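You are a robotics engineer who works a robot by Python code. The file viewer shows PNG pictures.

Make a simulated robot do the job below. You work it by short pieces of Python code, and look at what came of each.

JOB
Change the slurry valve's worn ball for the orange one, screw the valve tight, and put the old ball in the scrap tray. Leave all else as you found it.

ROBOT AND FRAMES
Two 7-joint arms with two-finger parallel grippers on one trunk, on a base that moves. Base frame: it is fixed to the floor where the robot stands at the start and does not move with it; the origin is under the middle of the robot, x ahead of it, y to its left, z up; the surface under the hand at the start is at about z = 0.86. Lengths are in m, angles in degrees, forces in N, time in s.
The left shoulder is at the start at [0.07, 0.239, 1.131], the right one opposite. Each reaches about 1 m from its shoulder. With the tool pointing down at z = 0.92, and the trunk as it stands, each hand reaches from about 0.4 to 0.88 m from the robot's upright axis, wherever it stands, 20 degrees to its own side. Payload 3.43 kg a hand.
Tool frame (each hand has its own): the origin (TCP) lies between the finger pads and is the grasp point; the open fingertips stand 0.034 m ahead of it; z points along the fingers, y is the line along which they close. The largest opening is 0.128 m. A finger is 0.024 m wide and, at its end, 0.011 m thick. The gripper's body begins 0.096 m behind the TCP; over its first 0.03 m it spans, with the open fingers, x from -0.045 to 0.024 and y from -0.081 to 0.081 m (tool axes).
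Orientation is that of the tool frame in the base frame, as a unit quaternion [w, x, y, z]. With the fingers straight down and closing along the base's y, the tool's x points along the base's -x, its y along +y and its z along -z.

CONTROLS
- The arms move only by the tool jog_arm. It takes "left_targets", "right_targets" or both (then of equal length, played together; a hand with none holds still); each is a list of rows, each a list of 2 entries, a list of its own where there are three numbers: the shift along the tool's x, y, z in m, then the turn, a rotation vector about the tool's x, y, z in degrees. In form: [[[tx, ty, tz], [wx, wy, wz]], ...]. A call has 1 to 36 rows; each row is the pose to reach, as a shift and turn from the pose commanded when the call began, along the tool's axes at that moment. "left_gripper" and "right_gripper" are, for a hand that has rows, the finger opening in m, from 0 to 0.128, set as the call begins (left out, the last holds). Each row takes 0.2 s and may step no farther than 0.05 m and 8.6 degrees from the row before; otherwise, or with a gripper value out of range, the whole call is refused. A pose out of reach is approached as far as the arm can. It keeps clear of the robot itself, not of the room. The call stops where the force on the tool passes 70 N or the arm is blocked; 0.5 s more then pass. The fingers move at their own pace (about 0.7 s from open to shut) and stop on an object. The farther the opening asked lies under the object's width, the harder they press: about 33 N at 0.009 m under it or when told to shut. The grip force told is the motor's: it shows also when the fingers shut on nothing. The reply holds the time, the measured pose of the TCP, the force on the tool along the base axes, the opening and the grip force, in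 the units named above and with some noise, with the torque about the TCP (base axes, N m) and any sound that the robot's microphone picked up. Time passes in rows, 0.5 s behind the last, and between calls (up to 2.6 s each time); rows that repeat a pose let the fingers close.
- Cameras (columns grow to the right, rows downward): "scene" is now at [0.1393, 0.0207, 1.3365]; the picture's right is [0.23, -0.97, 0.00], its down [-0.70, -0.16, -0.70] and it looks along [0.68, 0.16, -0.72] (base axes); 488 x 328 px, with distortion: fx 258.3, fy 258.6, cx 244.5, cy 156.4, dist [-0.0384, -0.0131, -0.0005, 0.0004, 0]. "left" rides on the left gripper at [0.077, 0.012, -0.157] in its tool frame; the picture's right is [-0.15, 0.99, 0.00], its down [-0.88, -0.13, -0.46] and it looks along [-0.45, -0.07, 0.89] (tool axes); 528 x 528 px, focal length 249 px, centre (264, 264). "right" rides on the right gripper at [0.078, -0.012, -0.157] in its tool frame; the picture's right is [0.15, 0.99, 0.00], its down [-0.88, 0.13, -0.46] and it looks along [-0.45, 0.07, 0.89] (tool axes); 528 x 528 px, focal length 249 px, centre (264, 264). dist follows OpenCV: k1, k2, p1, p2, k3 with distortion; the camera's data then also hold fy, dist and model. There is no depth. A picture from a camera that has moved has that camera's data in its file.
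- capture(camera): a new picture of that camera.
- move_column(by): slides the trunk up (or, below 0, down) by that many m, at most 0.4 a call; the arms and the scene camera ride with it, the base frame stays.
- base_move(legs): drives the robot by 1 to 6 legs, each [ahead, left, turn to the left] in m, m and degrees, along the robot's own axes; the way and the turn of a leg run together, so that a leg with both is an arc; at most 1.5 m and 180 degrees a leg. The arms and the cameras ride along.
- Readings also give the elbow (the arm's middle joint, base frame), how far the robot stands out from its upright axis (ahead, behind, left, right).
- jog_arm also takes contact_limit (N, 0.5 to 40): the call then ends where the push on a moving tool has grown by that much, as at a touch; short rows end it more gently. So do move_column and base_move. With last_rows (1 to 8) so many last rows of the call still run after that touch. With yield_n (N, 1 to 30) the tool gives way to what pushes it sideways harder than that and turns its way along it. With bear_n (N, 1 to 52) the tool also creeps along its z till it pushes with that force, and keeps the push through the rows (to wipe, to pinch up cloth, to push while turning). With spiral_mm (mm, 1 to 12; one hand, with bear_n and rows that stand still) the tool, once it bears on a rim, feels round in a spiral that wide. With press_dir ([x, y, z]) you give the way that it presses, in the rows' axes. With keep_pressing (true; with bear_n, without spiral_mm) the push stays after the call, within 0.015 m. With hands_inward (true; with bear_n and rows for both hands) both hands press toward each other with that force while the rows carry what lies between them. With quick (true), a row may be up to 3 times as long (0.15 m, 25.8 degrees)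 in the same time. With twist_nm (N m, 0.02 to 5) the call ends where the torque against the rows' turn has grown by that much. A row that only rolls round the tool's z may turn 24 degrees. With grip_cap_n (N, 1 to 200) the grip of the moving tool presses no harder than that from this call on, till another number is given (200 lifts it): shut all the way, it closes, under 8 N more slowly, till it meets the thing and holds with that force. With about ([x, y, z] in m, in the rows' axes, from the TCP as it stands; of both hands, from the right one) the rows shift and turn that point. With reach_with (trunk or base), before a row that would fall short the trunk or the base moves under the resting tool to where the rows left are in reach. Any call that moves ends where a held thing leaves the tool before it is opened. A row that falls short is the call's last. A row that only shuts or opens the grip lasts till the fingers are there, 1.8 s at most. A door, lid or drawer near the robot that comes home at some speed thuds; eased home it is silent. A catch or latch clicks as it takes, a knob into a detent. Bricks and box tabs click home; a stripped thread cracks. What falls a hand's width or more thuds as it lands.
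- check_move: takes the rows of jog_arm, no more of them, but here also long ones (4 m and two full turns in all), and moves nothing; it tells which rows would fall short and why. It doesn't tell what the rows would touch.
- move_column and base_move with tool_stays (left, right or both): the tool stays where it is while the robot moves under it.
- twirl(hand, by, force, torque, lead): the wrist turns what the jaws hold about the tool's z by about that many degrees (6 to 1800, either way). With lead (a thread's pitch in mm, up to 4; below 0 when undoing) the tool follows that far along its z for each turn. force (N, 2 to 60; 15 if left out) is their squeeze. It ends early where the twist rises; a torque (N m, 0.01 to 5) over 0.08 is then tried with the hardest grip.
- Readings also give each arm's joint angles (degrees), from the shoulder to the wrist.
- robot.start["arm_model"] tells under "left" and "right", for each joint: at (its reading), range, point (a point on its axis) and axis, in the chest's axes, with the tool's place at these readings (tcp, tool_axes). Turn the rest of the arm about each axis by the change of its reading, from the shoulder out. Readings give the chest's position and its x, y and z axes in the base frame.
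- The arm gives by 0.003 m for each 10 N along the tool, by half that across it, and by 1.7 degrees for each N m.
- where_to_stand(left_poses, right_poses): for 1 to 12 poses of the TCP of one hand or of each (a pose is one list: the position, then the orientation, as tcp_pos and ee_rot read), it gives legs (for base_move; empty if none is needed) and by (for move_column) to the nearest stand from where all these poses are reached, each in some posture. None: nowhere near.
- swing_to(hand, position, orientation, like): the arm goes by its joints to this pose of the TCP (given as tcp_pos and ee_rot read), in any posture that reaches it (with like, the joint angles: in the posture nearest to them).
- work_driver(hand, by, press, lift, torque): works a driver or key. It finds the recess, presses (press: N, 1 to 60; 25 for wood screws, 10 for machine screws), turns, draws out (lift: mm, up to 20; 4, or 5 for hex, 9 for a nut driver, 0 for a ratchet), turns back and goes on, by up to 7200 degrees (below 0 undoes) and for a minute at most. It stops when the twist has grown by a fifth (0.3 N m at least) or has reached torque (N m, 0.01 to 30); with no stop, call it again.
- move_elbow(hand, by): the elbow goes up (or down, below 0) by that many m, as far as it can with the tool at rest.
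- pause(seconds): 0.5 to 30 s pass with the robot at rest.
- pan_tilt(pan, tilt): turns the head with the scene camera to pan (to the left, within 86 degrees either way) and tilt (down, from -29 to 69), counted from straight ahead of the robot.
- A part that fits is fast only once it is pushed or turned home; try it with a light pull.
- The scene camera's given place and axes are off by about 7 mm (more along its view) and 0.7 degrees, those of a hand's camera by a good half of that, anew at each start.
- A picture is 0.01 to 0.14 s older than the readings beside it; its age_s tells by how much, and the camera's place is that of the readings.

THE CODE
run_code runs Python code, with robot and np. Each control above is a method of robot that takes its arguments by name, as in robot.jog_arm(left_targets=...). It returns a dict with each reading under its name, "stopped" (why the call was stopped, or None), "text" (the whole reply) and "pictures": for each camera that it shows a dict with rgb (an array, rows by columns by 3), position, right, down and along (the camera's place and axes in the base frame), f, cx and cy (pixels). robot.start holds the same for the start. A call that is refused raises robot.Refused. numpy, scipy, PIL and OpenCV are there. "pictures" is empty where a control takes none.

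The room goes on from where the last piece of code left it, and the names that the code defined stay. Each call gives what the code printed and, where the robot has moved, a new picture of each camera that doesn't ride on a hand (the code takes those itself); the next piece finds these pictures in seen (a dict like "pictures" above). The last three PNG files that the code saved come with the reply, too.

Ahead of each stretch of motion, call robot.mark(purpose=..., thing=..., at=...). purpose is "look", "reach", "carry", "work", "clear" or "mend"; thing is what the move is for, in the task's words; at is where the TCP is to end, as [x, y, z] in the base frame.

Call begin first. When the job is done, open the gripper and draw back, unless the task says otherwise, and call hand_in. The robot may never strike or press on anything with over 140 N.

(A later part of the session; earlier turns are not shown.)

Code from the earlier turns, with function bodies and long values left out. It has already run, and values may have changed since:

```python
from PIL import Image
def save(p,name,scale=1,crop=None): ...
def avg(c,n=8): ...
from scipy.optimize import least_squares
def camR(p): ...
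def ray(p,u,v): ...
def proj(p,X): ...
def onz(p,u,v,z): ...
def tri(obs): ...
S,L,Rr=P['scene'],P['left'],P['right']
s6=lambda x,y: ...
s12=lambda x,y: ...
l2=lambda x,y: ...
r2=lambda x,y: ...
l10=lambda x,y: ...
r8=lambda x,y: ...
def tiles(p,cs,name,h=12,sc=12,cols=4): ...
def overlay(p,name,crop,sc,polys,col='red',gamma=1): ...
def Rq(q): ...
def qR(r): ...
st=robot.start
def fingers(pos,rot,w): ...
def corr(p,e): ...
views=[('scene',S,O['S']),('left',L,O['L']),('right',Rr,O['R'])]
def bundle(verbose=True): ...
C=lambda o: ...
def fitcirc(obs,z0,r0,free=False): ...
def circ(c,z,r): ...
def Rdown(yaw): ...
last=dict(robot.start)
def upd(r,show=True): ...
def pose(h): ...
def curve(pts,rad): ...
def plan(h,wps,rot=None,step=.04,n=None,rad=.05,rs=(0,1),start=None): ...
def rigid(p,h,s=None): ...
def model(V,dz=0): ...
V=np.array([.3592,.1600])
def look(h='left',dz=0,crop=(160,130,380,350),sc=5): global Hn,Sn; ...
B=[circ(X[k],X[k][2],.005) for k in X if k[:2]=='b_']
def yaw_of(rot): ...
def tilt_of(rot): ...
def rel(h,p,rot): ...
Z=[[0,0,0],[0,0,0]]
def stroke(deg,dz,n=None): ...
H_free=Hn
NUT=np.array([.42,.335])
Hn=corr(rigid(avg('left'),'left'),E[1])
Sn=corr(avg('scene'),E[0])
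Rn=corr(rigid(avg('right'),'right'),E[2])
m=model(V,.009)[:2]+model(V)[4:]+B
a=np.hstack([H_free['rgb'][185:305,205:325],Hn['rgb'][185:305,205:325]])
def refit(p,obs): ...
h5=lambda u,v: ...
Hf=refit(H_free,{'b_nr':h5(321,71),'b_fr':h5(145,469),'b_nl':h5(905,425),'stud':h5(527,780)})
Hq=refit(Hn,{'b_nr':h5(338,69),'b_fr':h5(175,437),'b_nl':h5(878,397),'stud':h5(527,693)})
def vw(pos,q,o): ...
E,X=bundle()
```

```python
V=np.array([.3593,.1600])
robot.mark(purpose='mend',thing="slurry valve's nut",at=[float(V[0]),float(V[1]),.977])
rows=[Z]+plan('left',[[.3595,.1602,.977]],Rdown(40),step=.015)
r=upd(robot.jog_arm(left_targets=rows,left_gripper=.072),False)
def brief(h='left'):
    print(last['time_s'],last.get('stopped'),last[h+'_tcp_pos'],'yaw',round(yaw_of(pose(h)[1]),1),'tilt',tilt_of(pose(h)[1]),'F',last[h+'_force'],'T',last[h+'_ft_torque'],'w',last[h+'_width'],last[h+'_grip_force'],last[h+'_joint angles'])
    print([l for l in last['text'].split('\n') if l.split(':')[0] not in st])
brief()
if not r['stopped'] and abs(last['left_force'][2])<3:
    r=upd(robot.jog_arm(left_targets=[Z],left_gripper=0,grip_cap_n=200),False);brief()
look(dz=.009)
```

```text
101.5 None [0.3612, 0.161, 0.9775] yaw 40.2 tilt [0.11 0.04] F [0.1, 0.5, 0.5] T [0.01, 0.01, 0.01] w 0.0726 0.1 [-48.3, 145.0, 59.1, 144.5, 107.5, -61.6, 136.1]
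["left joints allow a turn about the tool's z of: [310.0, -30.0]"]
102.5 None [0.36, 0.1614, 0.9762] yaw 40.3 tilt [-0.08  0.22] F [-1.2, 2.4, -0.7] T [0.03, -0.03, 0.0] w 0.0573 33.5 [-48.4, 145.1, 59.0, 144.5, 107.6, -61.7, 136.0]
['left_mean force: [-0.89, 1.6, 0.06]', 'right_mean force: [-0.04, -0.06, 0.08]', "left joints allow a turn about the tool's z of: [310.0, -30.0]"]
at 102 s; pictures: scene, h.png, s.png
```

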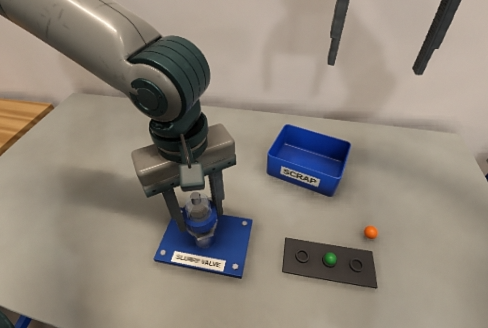

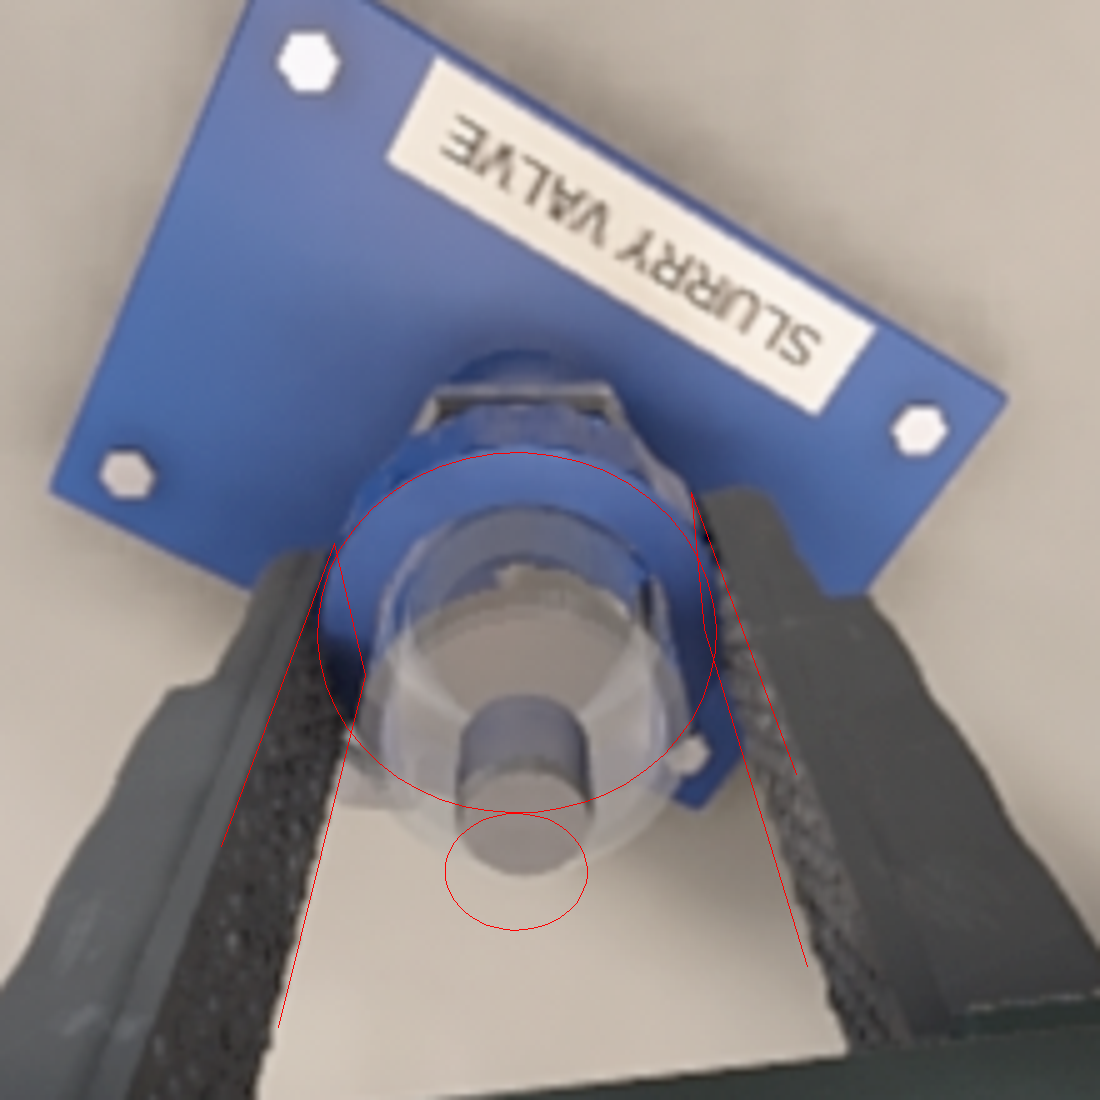

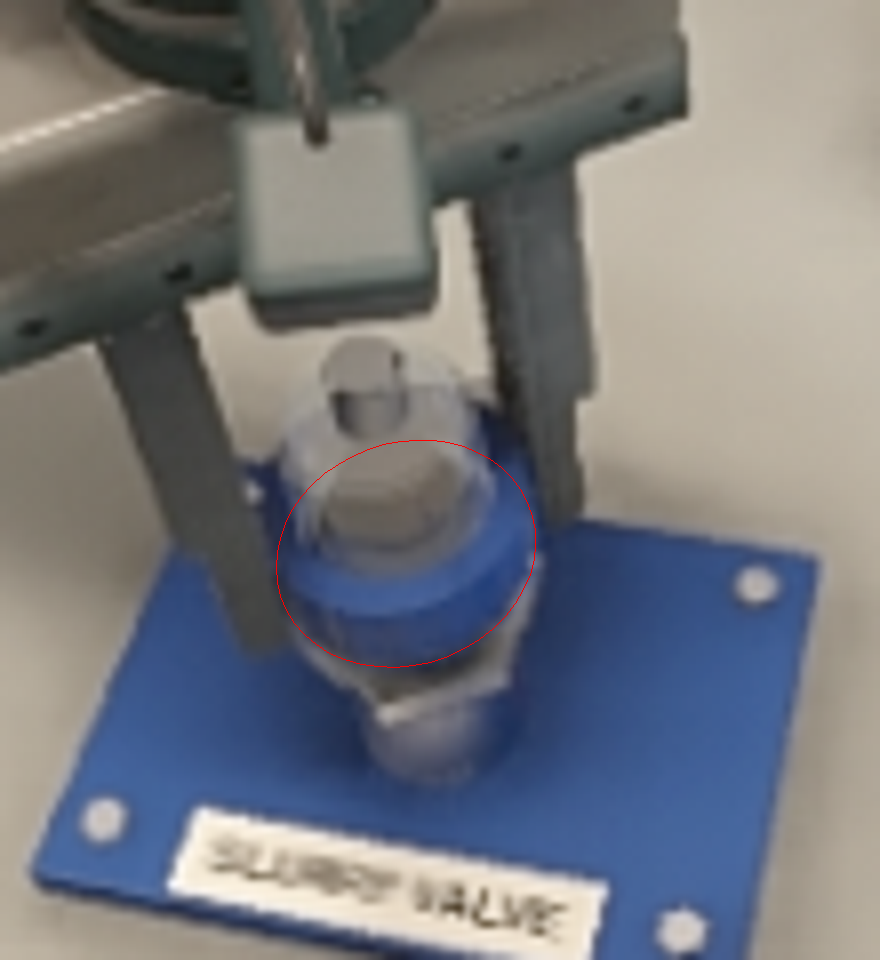

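```python
st_grip=dict(last);H_grip=Hn
robot.mark(purpose='carry',thing="slurry valve's nut",at=[float(NUT[0]),float(NUT[1]),.896])
rows=[[[0,0,-z],[0,0,0]] for z in (.004,.008,.012,.016,.02)]
r=upd(robot.jog_arm(left_targets=rows,contact_limit=7),False);brief()
look(dz=.029)
```

```text
103.5 stopped in row 3 (left hand): the force on the tool changed by as much as was asked; the commanded pose now lies on the row's line, as far along as the tool got [0.3602, 0.1611, 0.9765] yaw 40.3 tilt [-0.08  0.22] F [-0.8, 1.1, 0.4] T [0.02, 0.01, 0.0] w 0.0573 32.8 [-48.1, 145.2, 58.7, 144.4, 107.8, -61.5, 135.9]
["left joints allow a turn about the tool's z of: [310.0, -30.0]", "stopped in row 3 (left hand): the force on the tool changed by as much as was asked; the commanded pose now lies on the row's line, as far along as the tool got"]
at 103 s; pictures: scene, h.png, s.png
```

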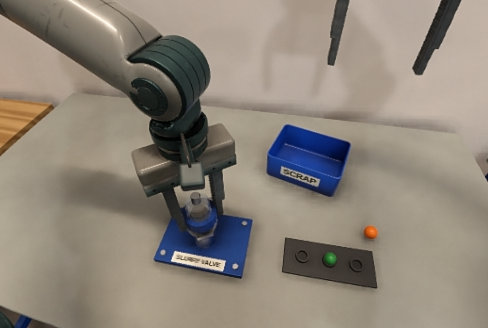

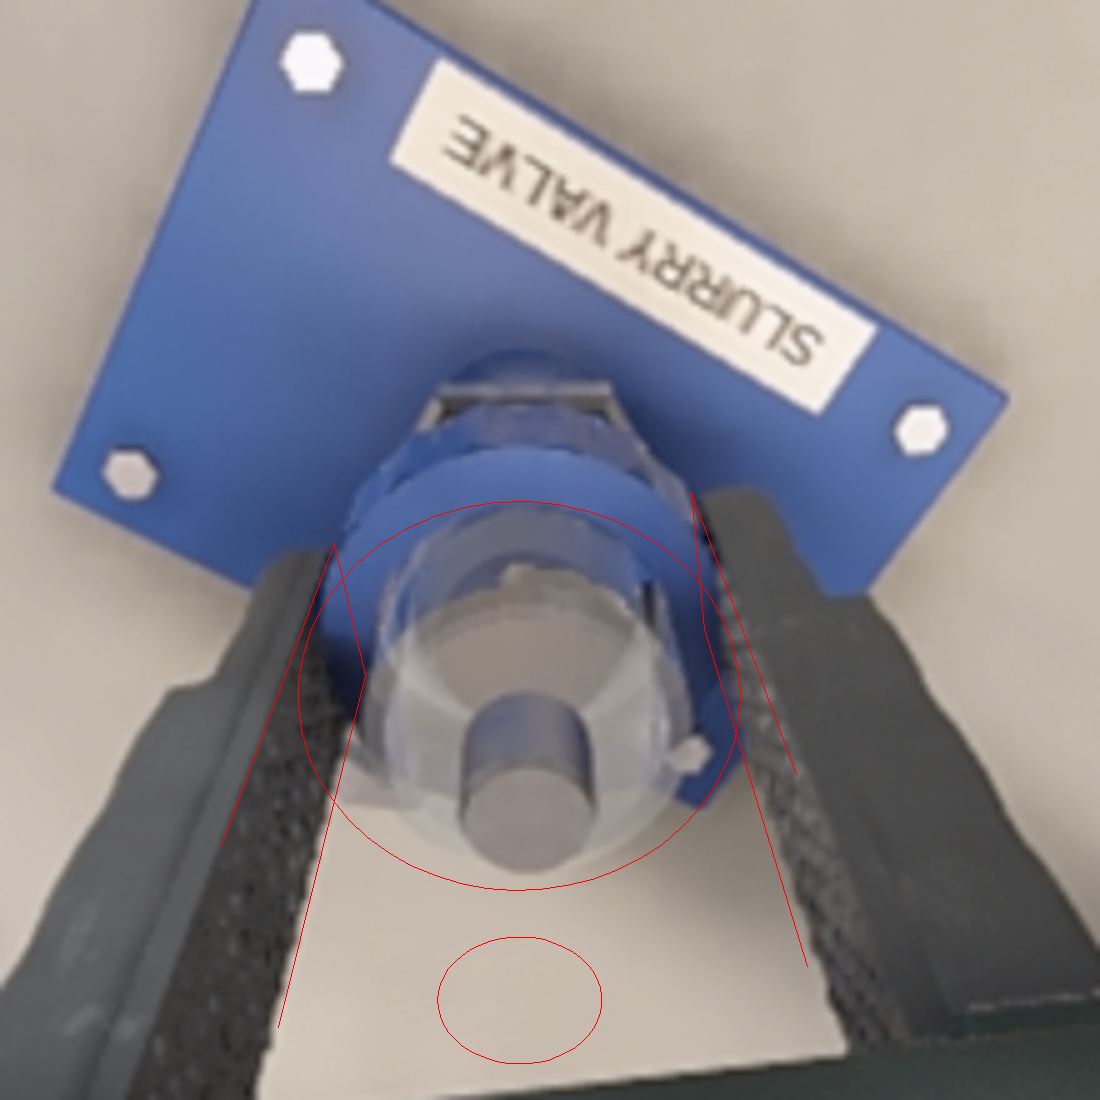

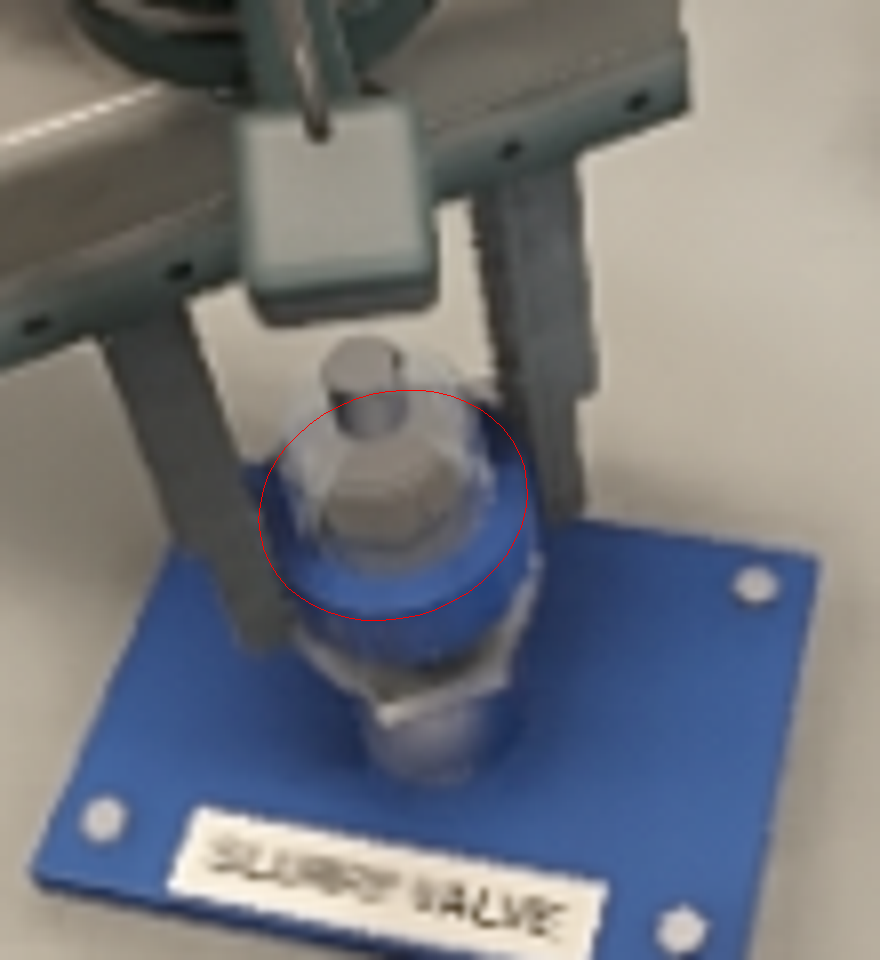

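```python
robot.mark(purpose='work',thing="slurry valve's nut",at=[float(V[0]),float(V[1]),.98])
rows=[[[0,0,-.001],[0,0,-8]],[[0,0,-.0018],[0,0,-17]],[[0,0,-.003],[0,0,-25]]]
r=upd(robot.jog_arm(left_targets=rows),False);brief()
look(dz=.012)
```

```text
104.7 None [0.3612, 0.1594, 0.9795] yaw 65.2 tilt [-0.03  0.25] F [-0.6, -0.2, -0.6] T [0.0, 0.0, 0.01] w 0.0573 33.4 [-44.8, 147.0, 55.4, 144.3, 109.2, -58.2, 159.4]
["left joints allow a turn about the tool's z of: [330.0, -10.0]"]
at 105 s; pictures: scene, h.png, s.png
```

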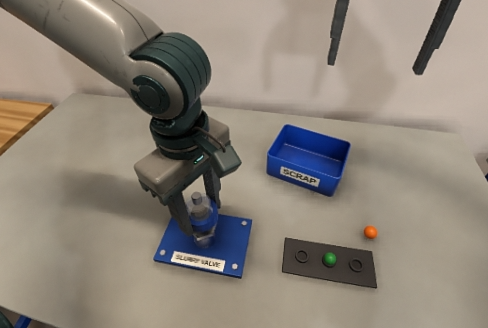

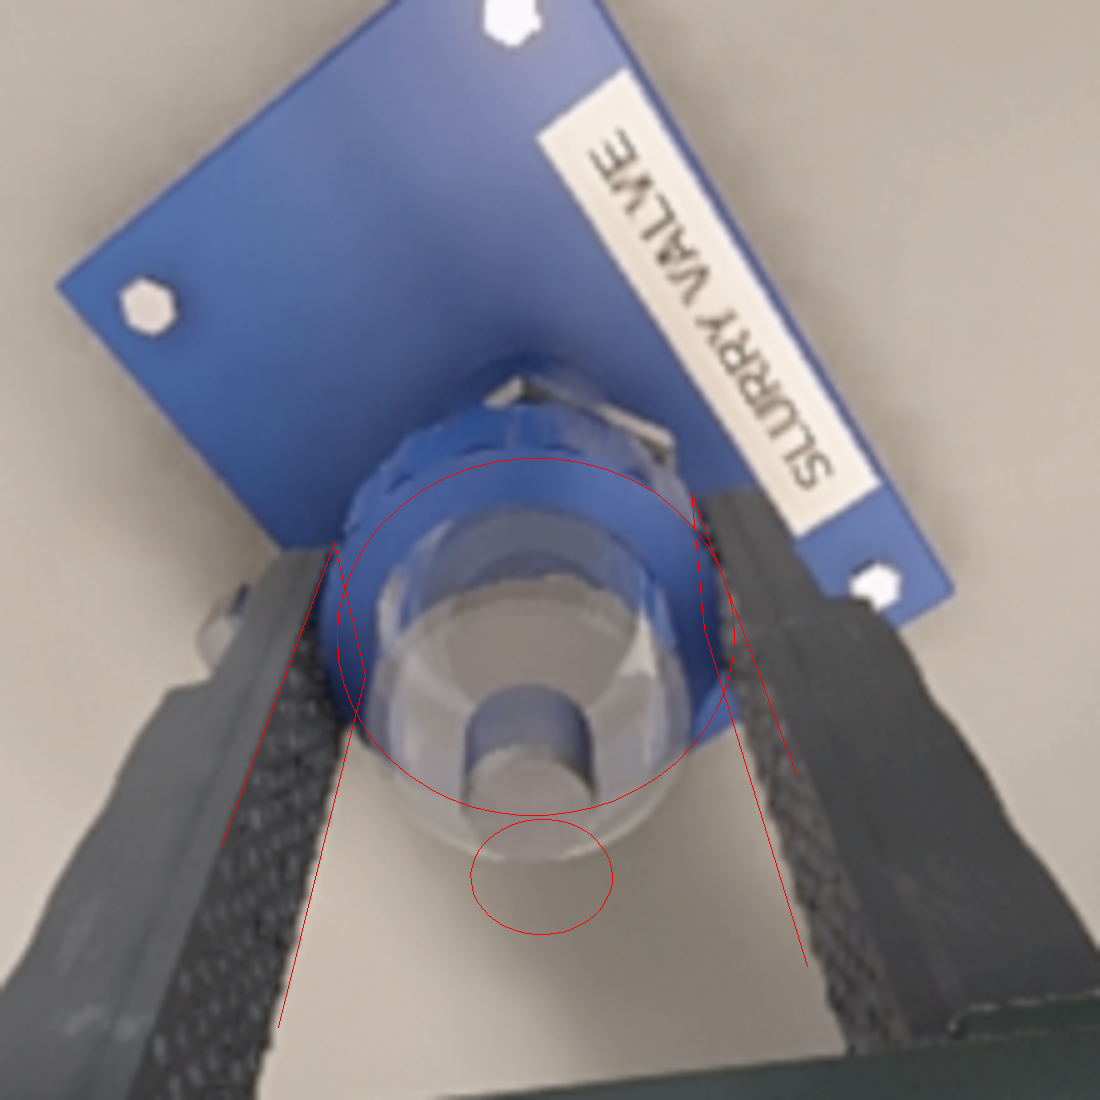

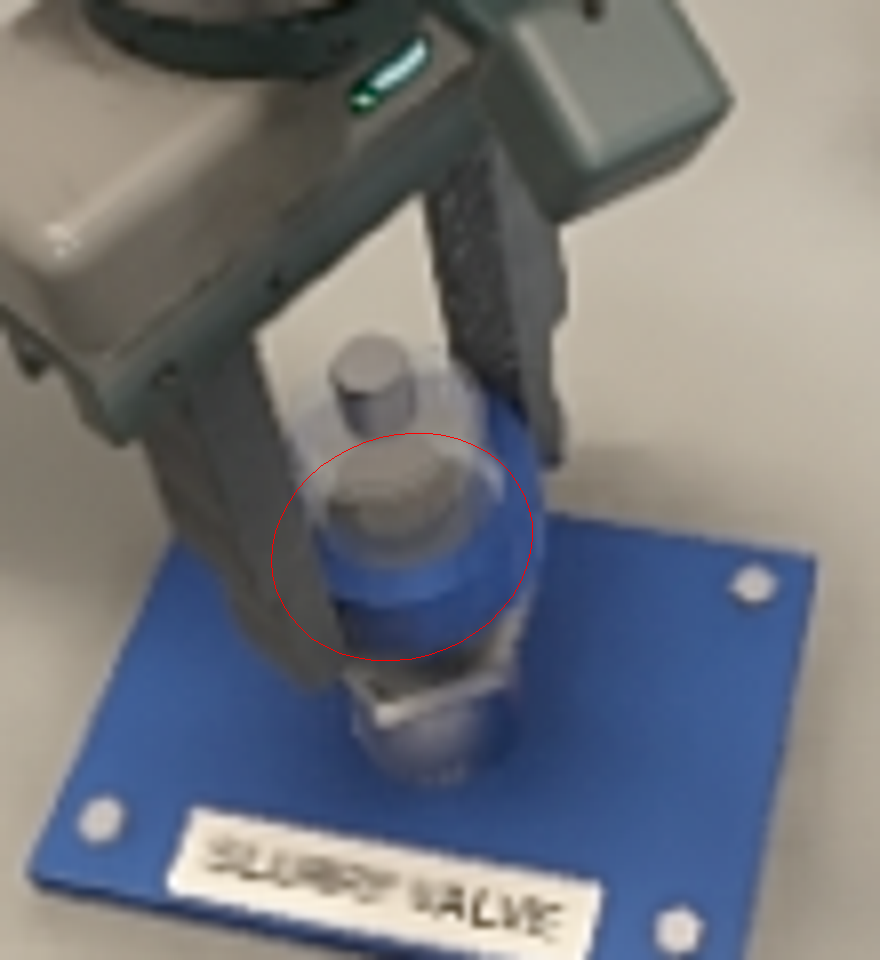

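```python
robot.mark(purpose='carry',thing="slurry valve's nut",at=[float(NUT[0]),float(NUT[1]),.896])
rows=[rel('left',[.3602,.1602,.982],Rdown(65))]+[rel('left',[.3598,.1605,z],Rdown(65)) for z in (.986,.990,.995,1.0)]
r=upd(robot.jog_arm(left_targets=rows,contact_limit=5),False);brief()
look(dz=.033)
```

```text
106.2 None [0.359, 0.1621, 1.0002] yaw 64.7 tilt [-0.04 -0.16] F [-0.3, -0.8, 0.7] T [0.01, 0.02, 0.0] w 0.0573 32.5 [-42.3, 145.5, 56.7, 144.0, 113.1, -59.5, 156.3]
["left joints allow a turn about the tool's z of: [330.0, -10.0]"]
at 106 s; pictures: scene, h.png, s.png
```

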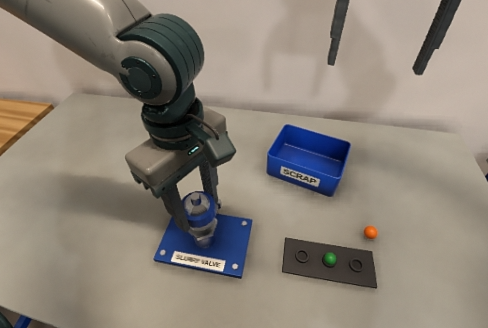

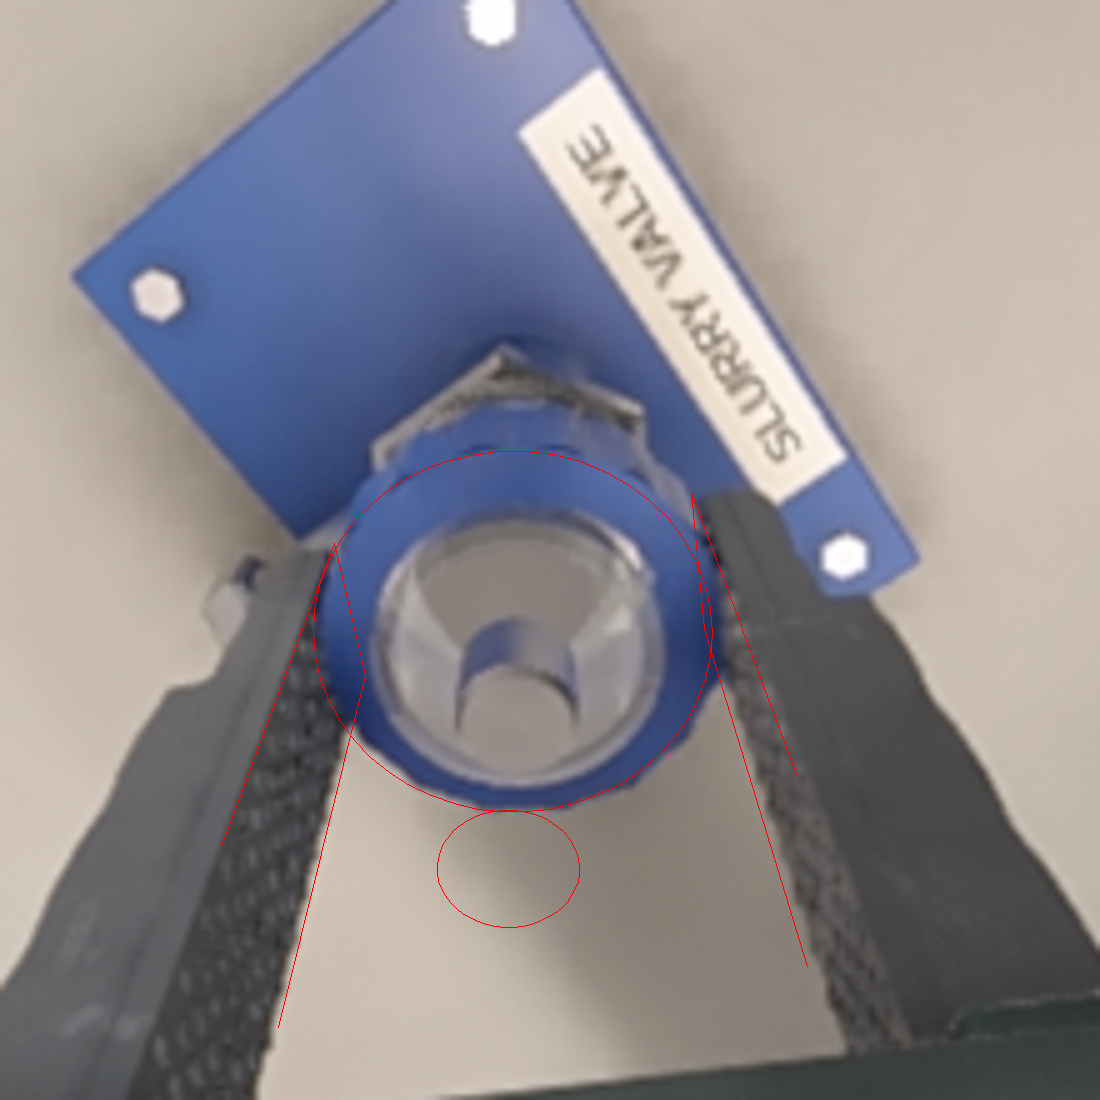

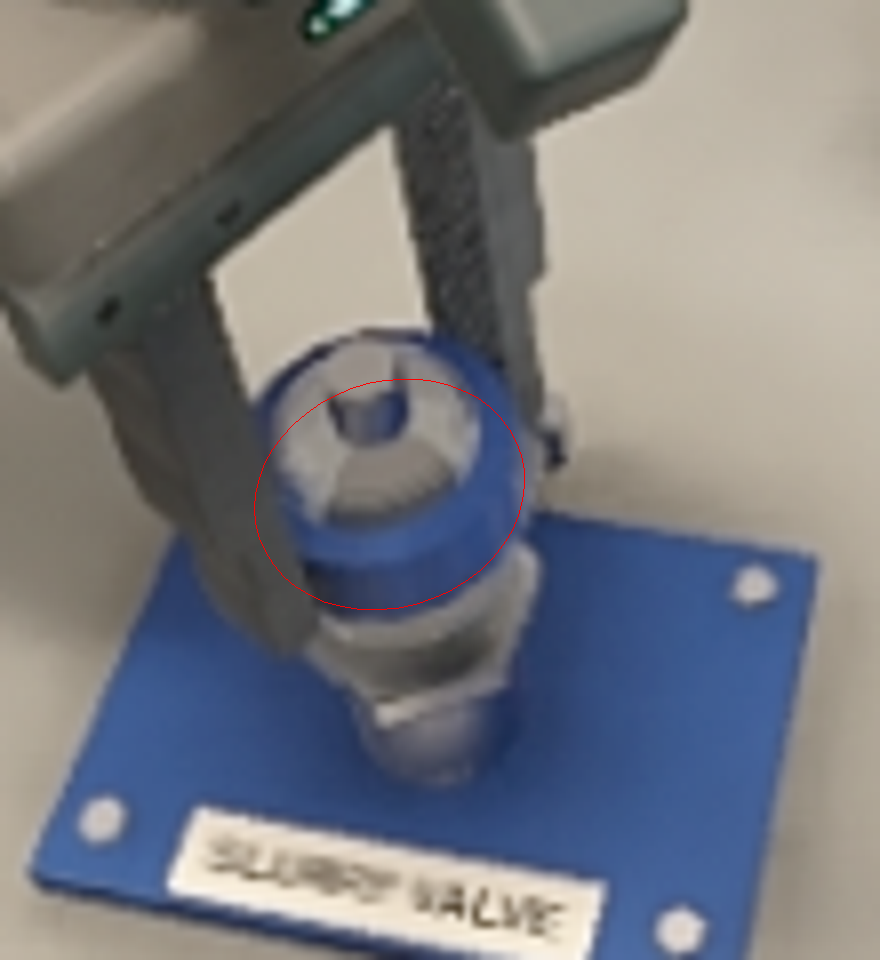

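```python
p0=pose('left')[0]
rows=plan('left',[[p0[0]+.0005,p0[1]-.001,1.088],[NUT[0],NUT[1],1.055],[NUT[0],NUT[1],.903]],Rdown(40),step=.035,rad=.035,rs=(.12,.8))
ck=robot.check_move(left_targets=rows)['text'];print(len(rows),ck)
if ck.startswith('every'):
    r=upd(robot.jog_arm(left_targets=rows),False);brief()
    if not r['stopped']:
        r=upd(robot.jog_arm(left_targets=[[[0,0,z],[0,0,0]] for z in np.arange(.002,.0161,.002)],contact_limit=3),False);brief()
Hn=corr(rigid(avg('left',3),'left'),E[1]);Sn=corr(avg('scene'),E[0]);Rn=corr(rigid(avg('right'),'right'),E[2])
overlay(Sn,'s.png',(60,150,260,280),7,[],gamma=.8);overlay(Rn,'r.png',(393,0,528,125),8,[],gamma=.8);overlay(Hn,'l.png',(160,130,380,350),4,[],gamma=.8)
```

```text
16 every row is in reach
110.3 None [0.4181, 0.3343, 0.9028] yaw 40.2 tilt [0.22 0.08] F [0.2, -0.2, -0.2] T [-0.03, 0.01, -0.01] w 0.0573 33.1 [-50.5, 117.5, 42.3, 136.1, 93.7, -69.7, 106.0]
["left joints allow a turn about the tool's z of: [270.0, -60.0]"]
112.2 stopped in row 7 (left hand): the force on the tool changed by as much as was asked; the commanded pose now lies on the row's line, as far along as the tool got [0.4215, 0.334, 0.8924] yaw 40.4 tilt [0.11 0.04] F [-0.5, 0.4, 0.9] T [0.05, 0.07, -0.04] w 0.0573 32.5 [-49.1, 119.7, 38.1, 135.9, 92.9, -66.3, 106.5]
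["left joints allow a turn about the tool's z of: [270.0, -60.0]", "stopped in row 7 (left hand): the force on the tool changed by as much as was asked; the commanded pose now lies on the row's line, as far along as the tool got"]
at 112 s; pictures: scene, s.png, r.png, l.png
```

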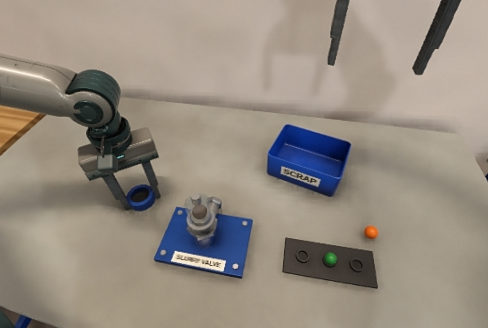

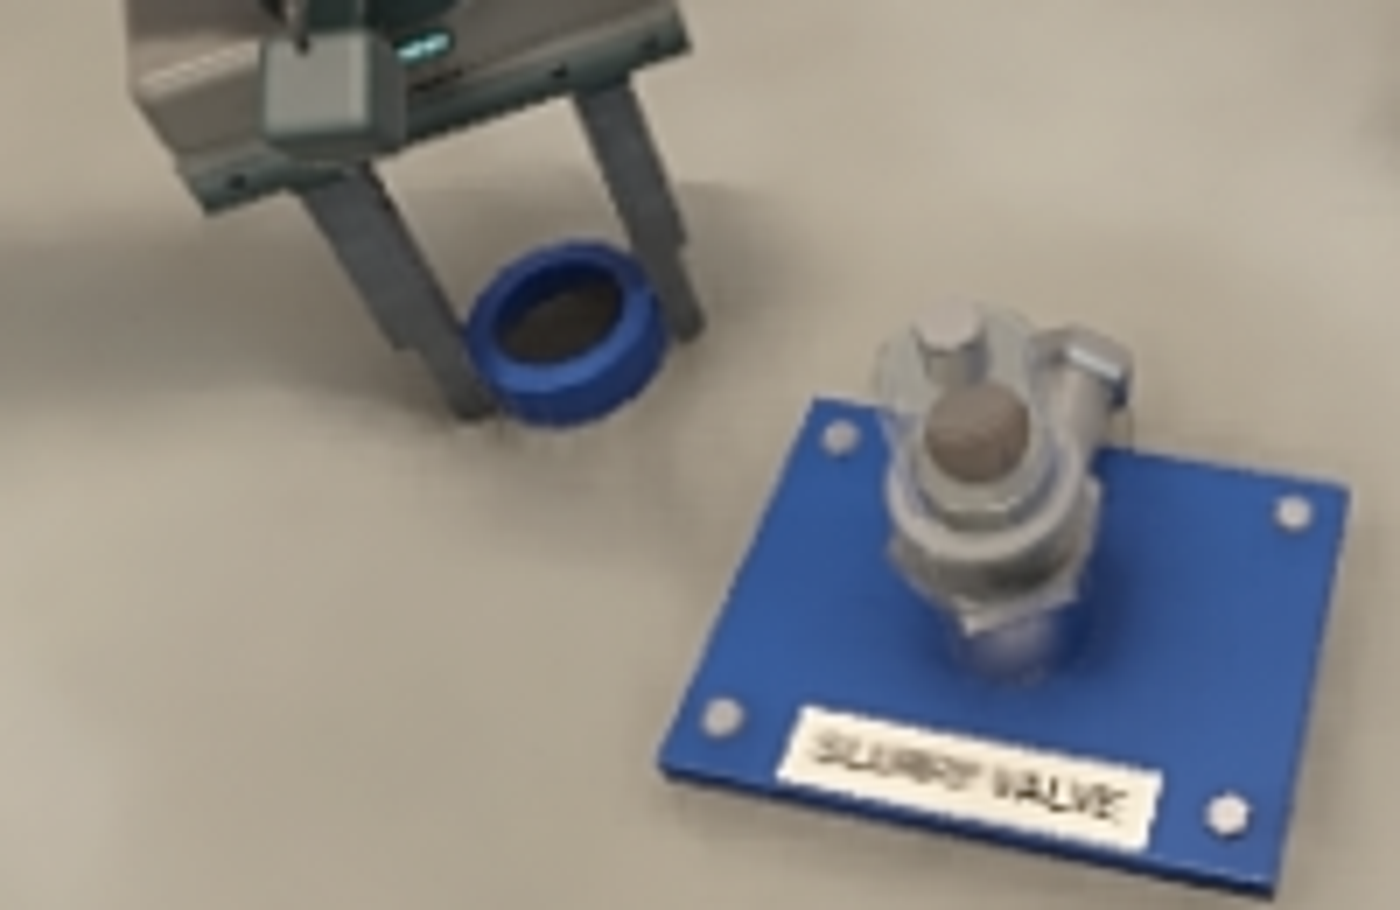

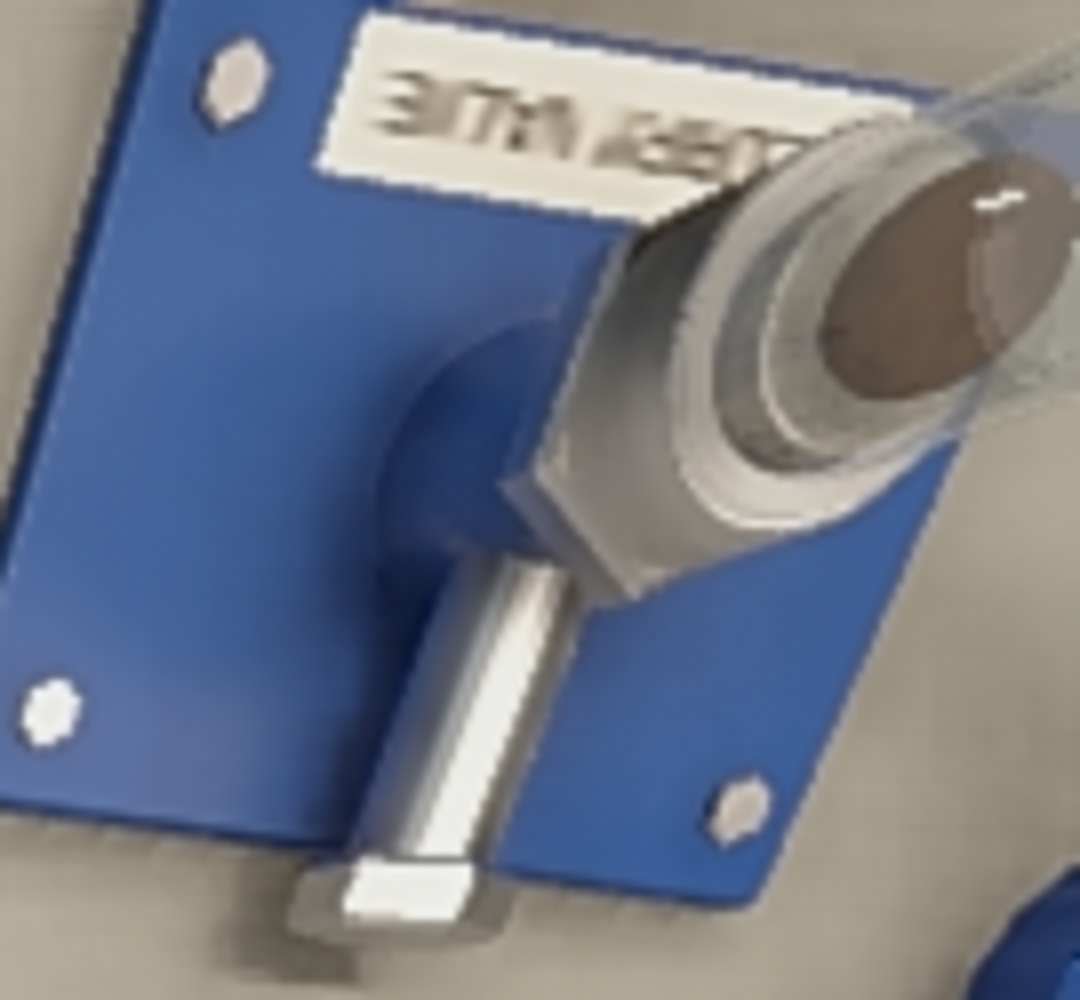

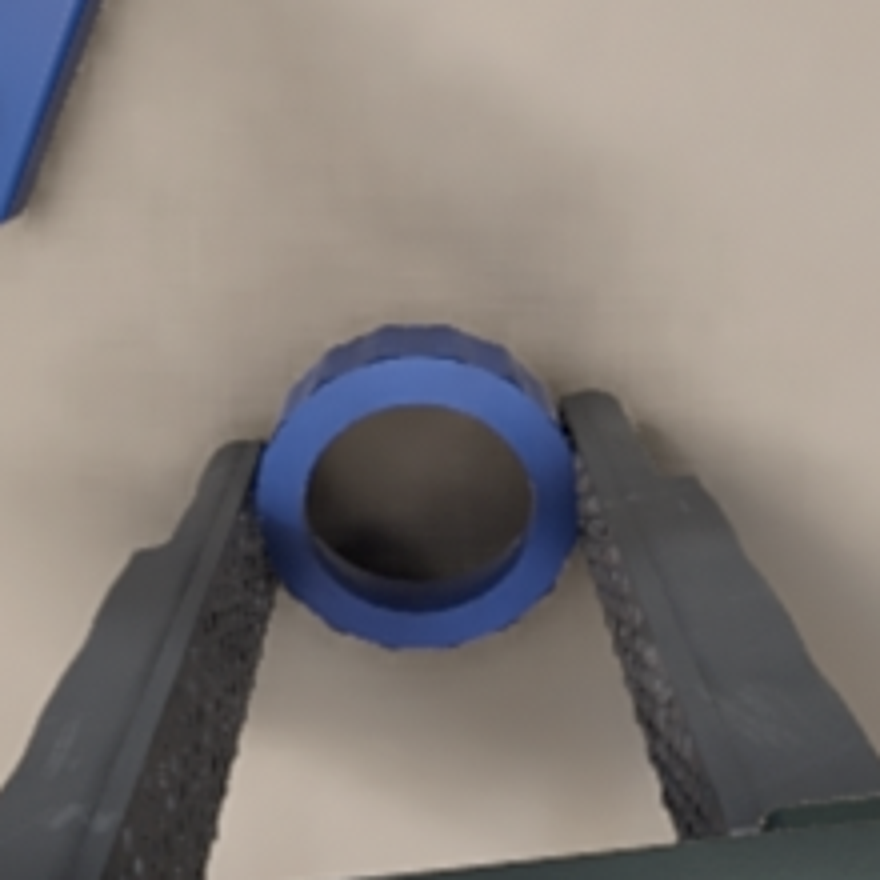

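```python
st_nut=dict(last);H_nut=Hn
p0=pose('left')[0]
robot.mark(purpose='reach',thing="slurry valve's dome",at=[float(V[0]),float(V[1]),.998])
rows=[Z]+plan('left',[[p0[0],p0[1],1.07],[*V,1.085],[*V,.998]],Rdown(20),step=.04,rad=.04,rs=(.12,.8))
ck=robot.check_move(left_targets=rows)['text'];print(len(rows),ck)
if ck.startswith('every'):
    r=upd(robot.jog_arm(left_targets=rows,left_gripper=.072),False);brief()
look()
```

```text
15 every row is in reach
116.0 None [0.3589, 0.1604, 1.0002] yaw 19.8 tilt [-0.21 -0.15] F [0.2, -0.7, -0.9] T [0.05, 0.04, -0.05] w 0.0721 0.1 [-46.0, 143.7, 61.7, 143.6, 112.9, -63.9, 112.8]
["left joints allow a turn about the tool's z of: [290.0, -60.0]"]
at 116 s; pictures: scene, h.png, s.png
```

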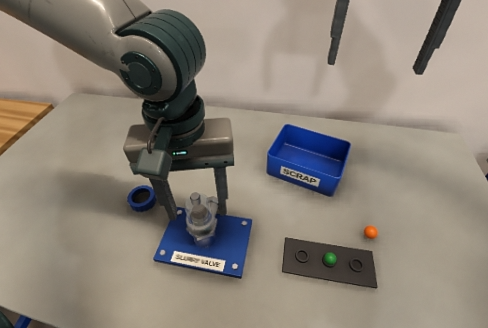

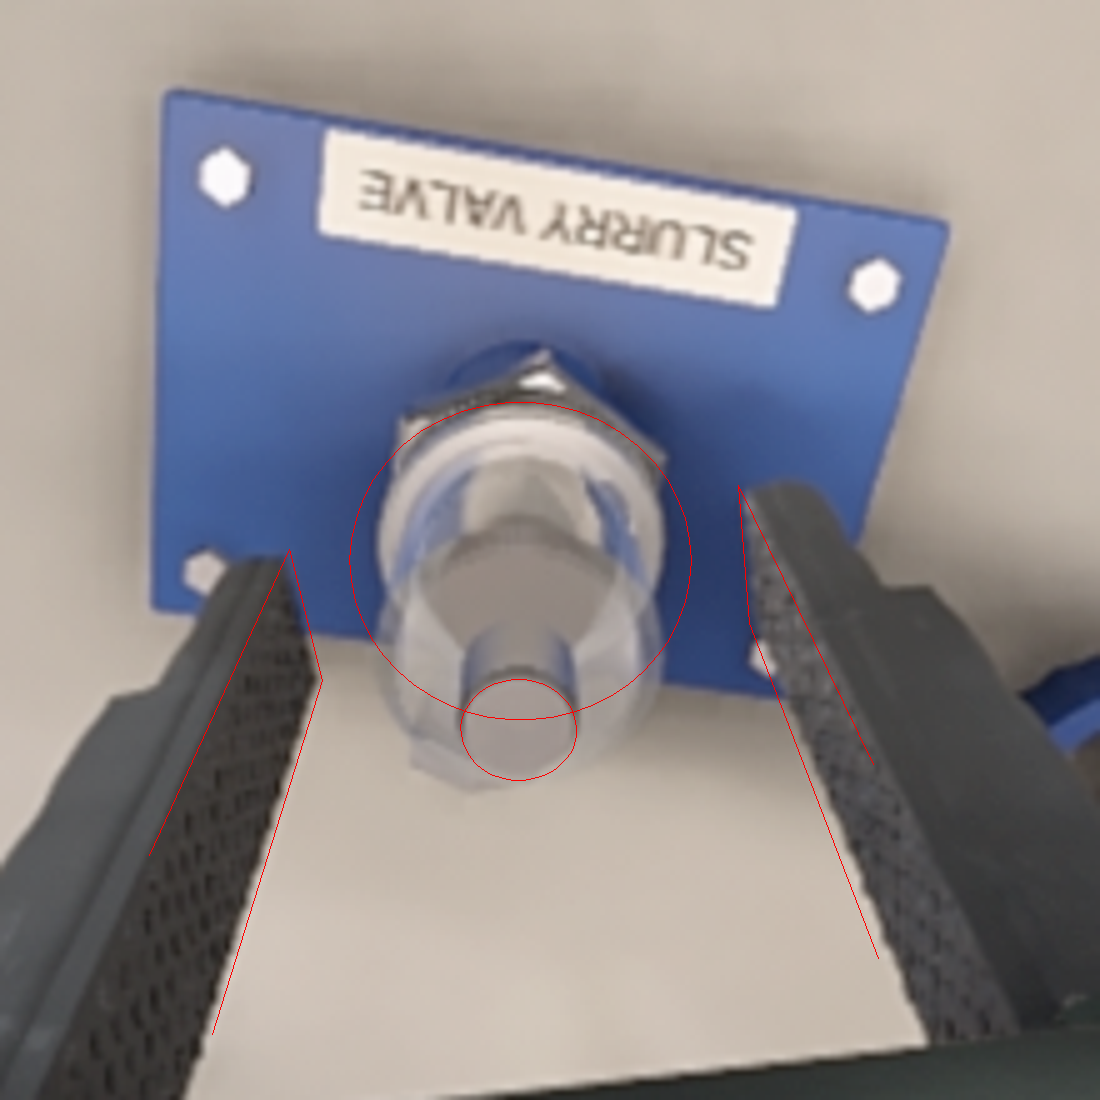

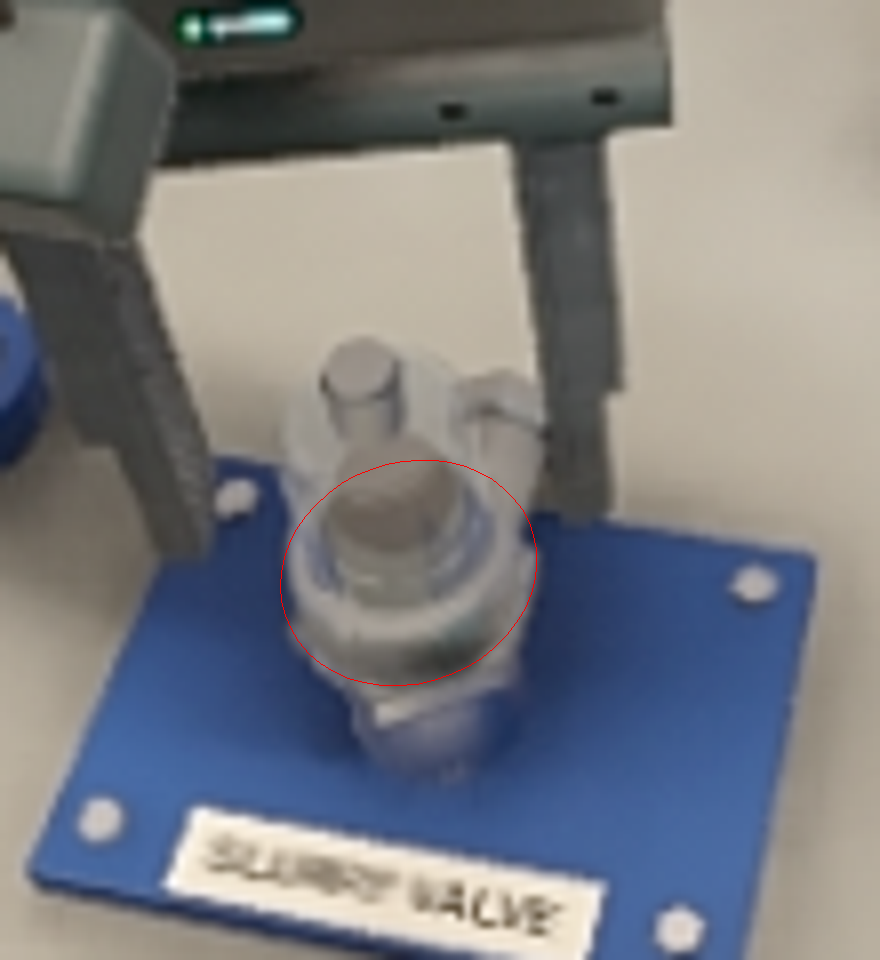

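```python
r=upd(robot.jog_arm(left_targets=[Z],left_gripper=0,grip_cap_n=25),False);brief()
st_dome=dict(last);H_dome=corr(rigid(avg('left',3),'left'),E[1]);S_dome=corr(avg('scene',3),E[0])
PARK=[.41,.40,1.07]
robot.mark(purpose='carry',thing="slurry valve's dome",at=PARK)
if .035<last['left_width']<.045:
    r=upd(robot.jog_arm(left_targets=[[[0,0,-z],[0,0,0]] for z in(.003,.008,.02,.035,.05)],contact_limit=8),False);brief()
look(dz=.05)
```

```text
117.4 None [0.3593, 0.1603, 1.0003] yaw 19.8 tilt [-0.09 -0.13] F [0.4, -0.4, -0.1] T [0.01, -0.01, 0.03] w 0.0396 22.6 [-45.8, 143.7, 61.5, 143.6, 112.8, -63.7, 112.8]
['left_mean force: [0.16, 0.16, 0.09]', 'right_mean force: [0.01, 0.2, 0.08]', "left joints allow a turn about the tool's z of: [290.0, -60.0]"]
120.0 None [0.3582, 0.1603, 1.0501] yaw 19.8 tilt [-0.09 -0.13] F [-0.2, -0.1, 0.0] T [-0.01, -0.01, 0.01] w 0.0396 22.5 [-41.4, 141.9, 65.5, 140.4, 121.7, -68.6, 107.7]
["left joints allow a turn about the tool's z of: [290.0, -70.0]"]
at 120 s; pictures: scene, h.png, s.png
```

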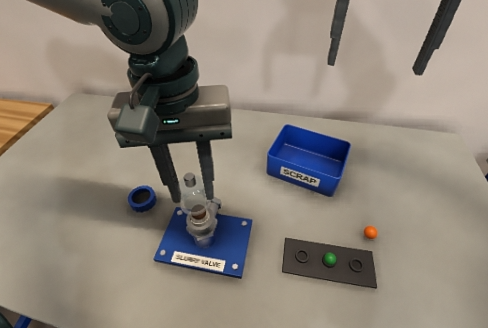

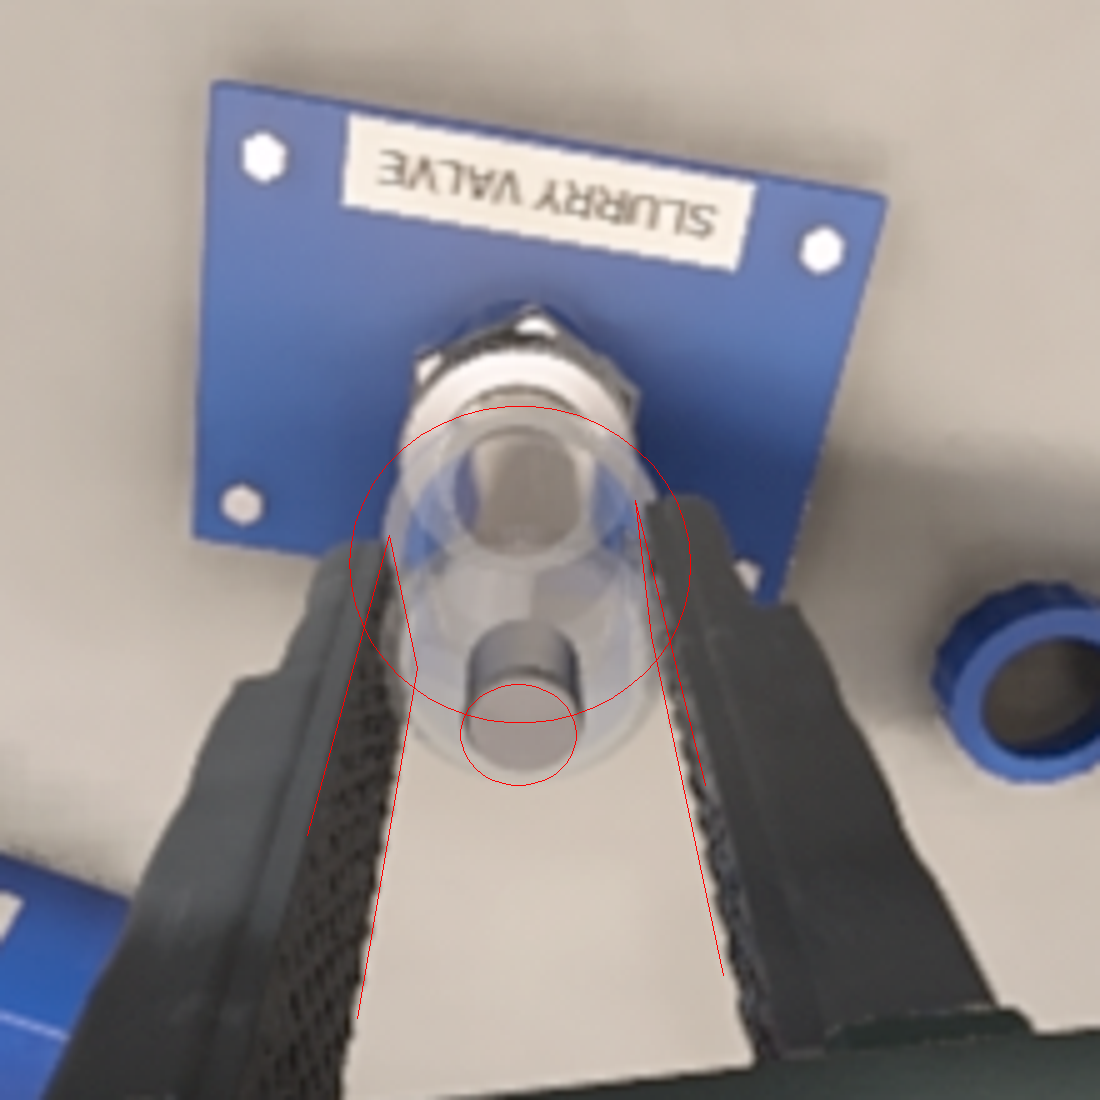

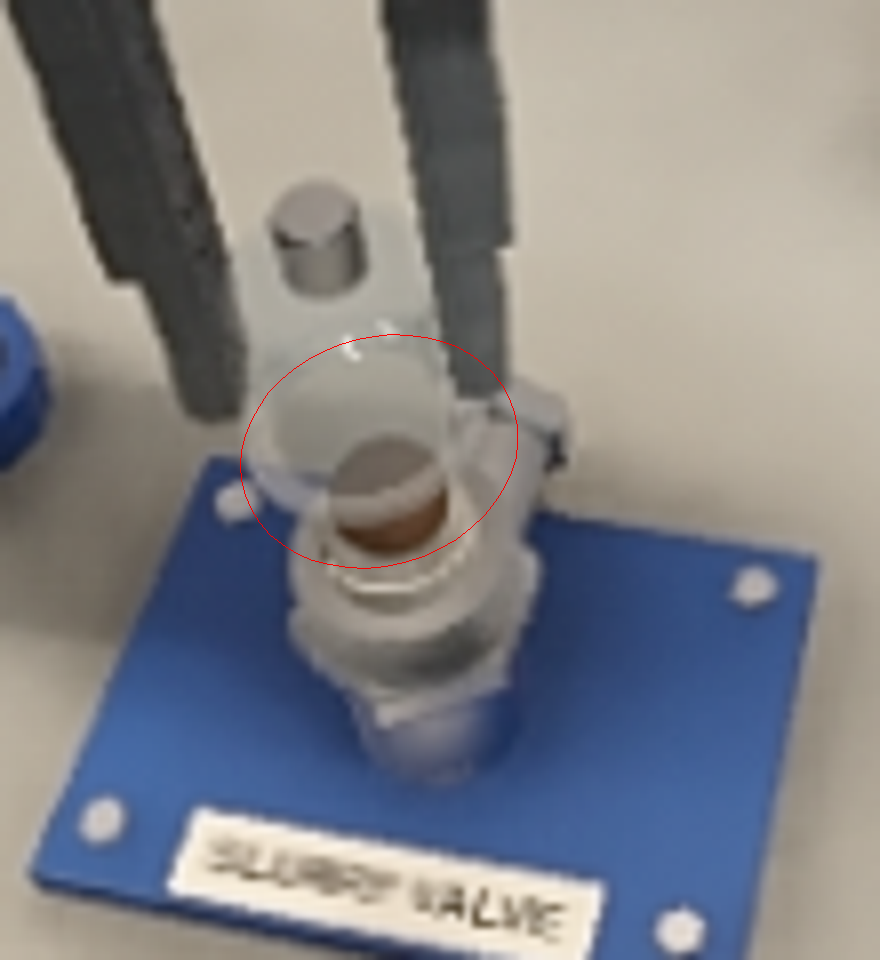

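```python
PARK=[.40,.40,1.075]
for yaw in(0,30,60,90):
    rr=plan('right',[[*V,1.09],[*V,.996]],Rdown(yaw),step=.04,rs=(0,.85))
    lr=plan('left',[PARK],Rdown(0),n=len(rr))
    print(yaw,len(rr),robot.check_move(left_targets=lr,right_targets=rr)['text'])
```

```text
0 15 every row is in reach
30 15 every row is in reach
60 15 every row is in reach
90 18 every row is in reach
at 120 s; pictures: scene
```

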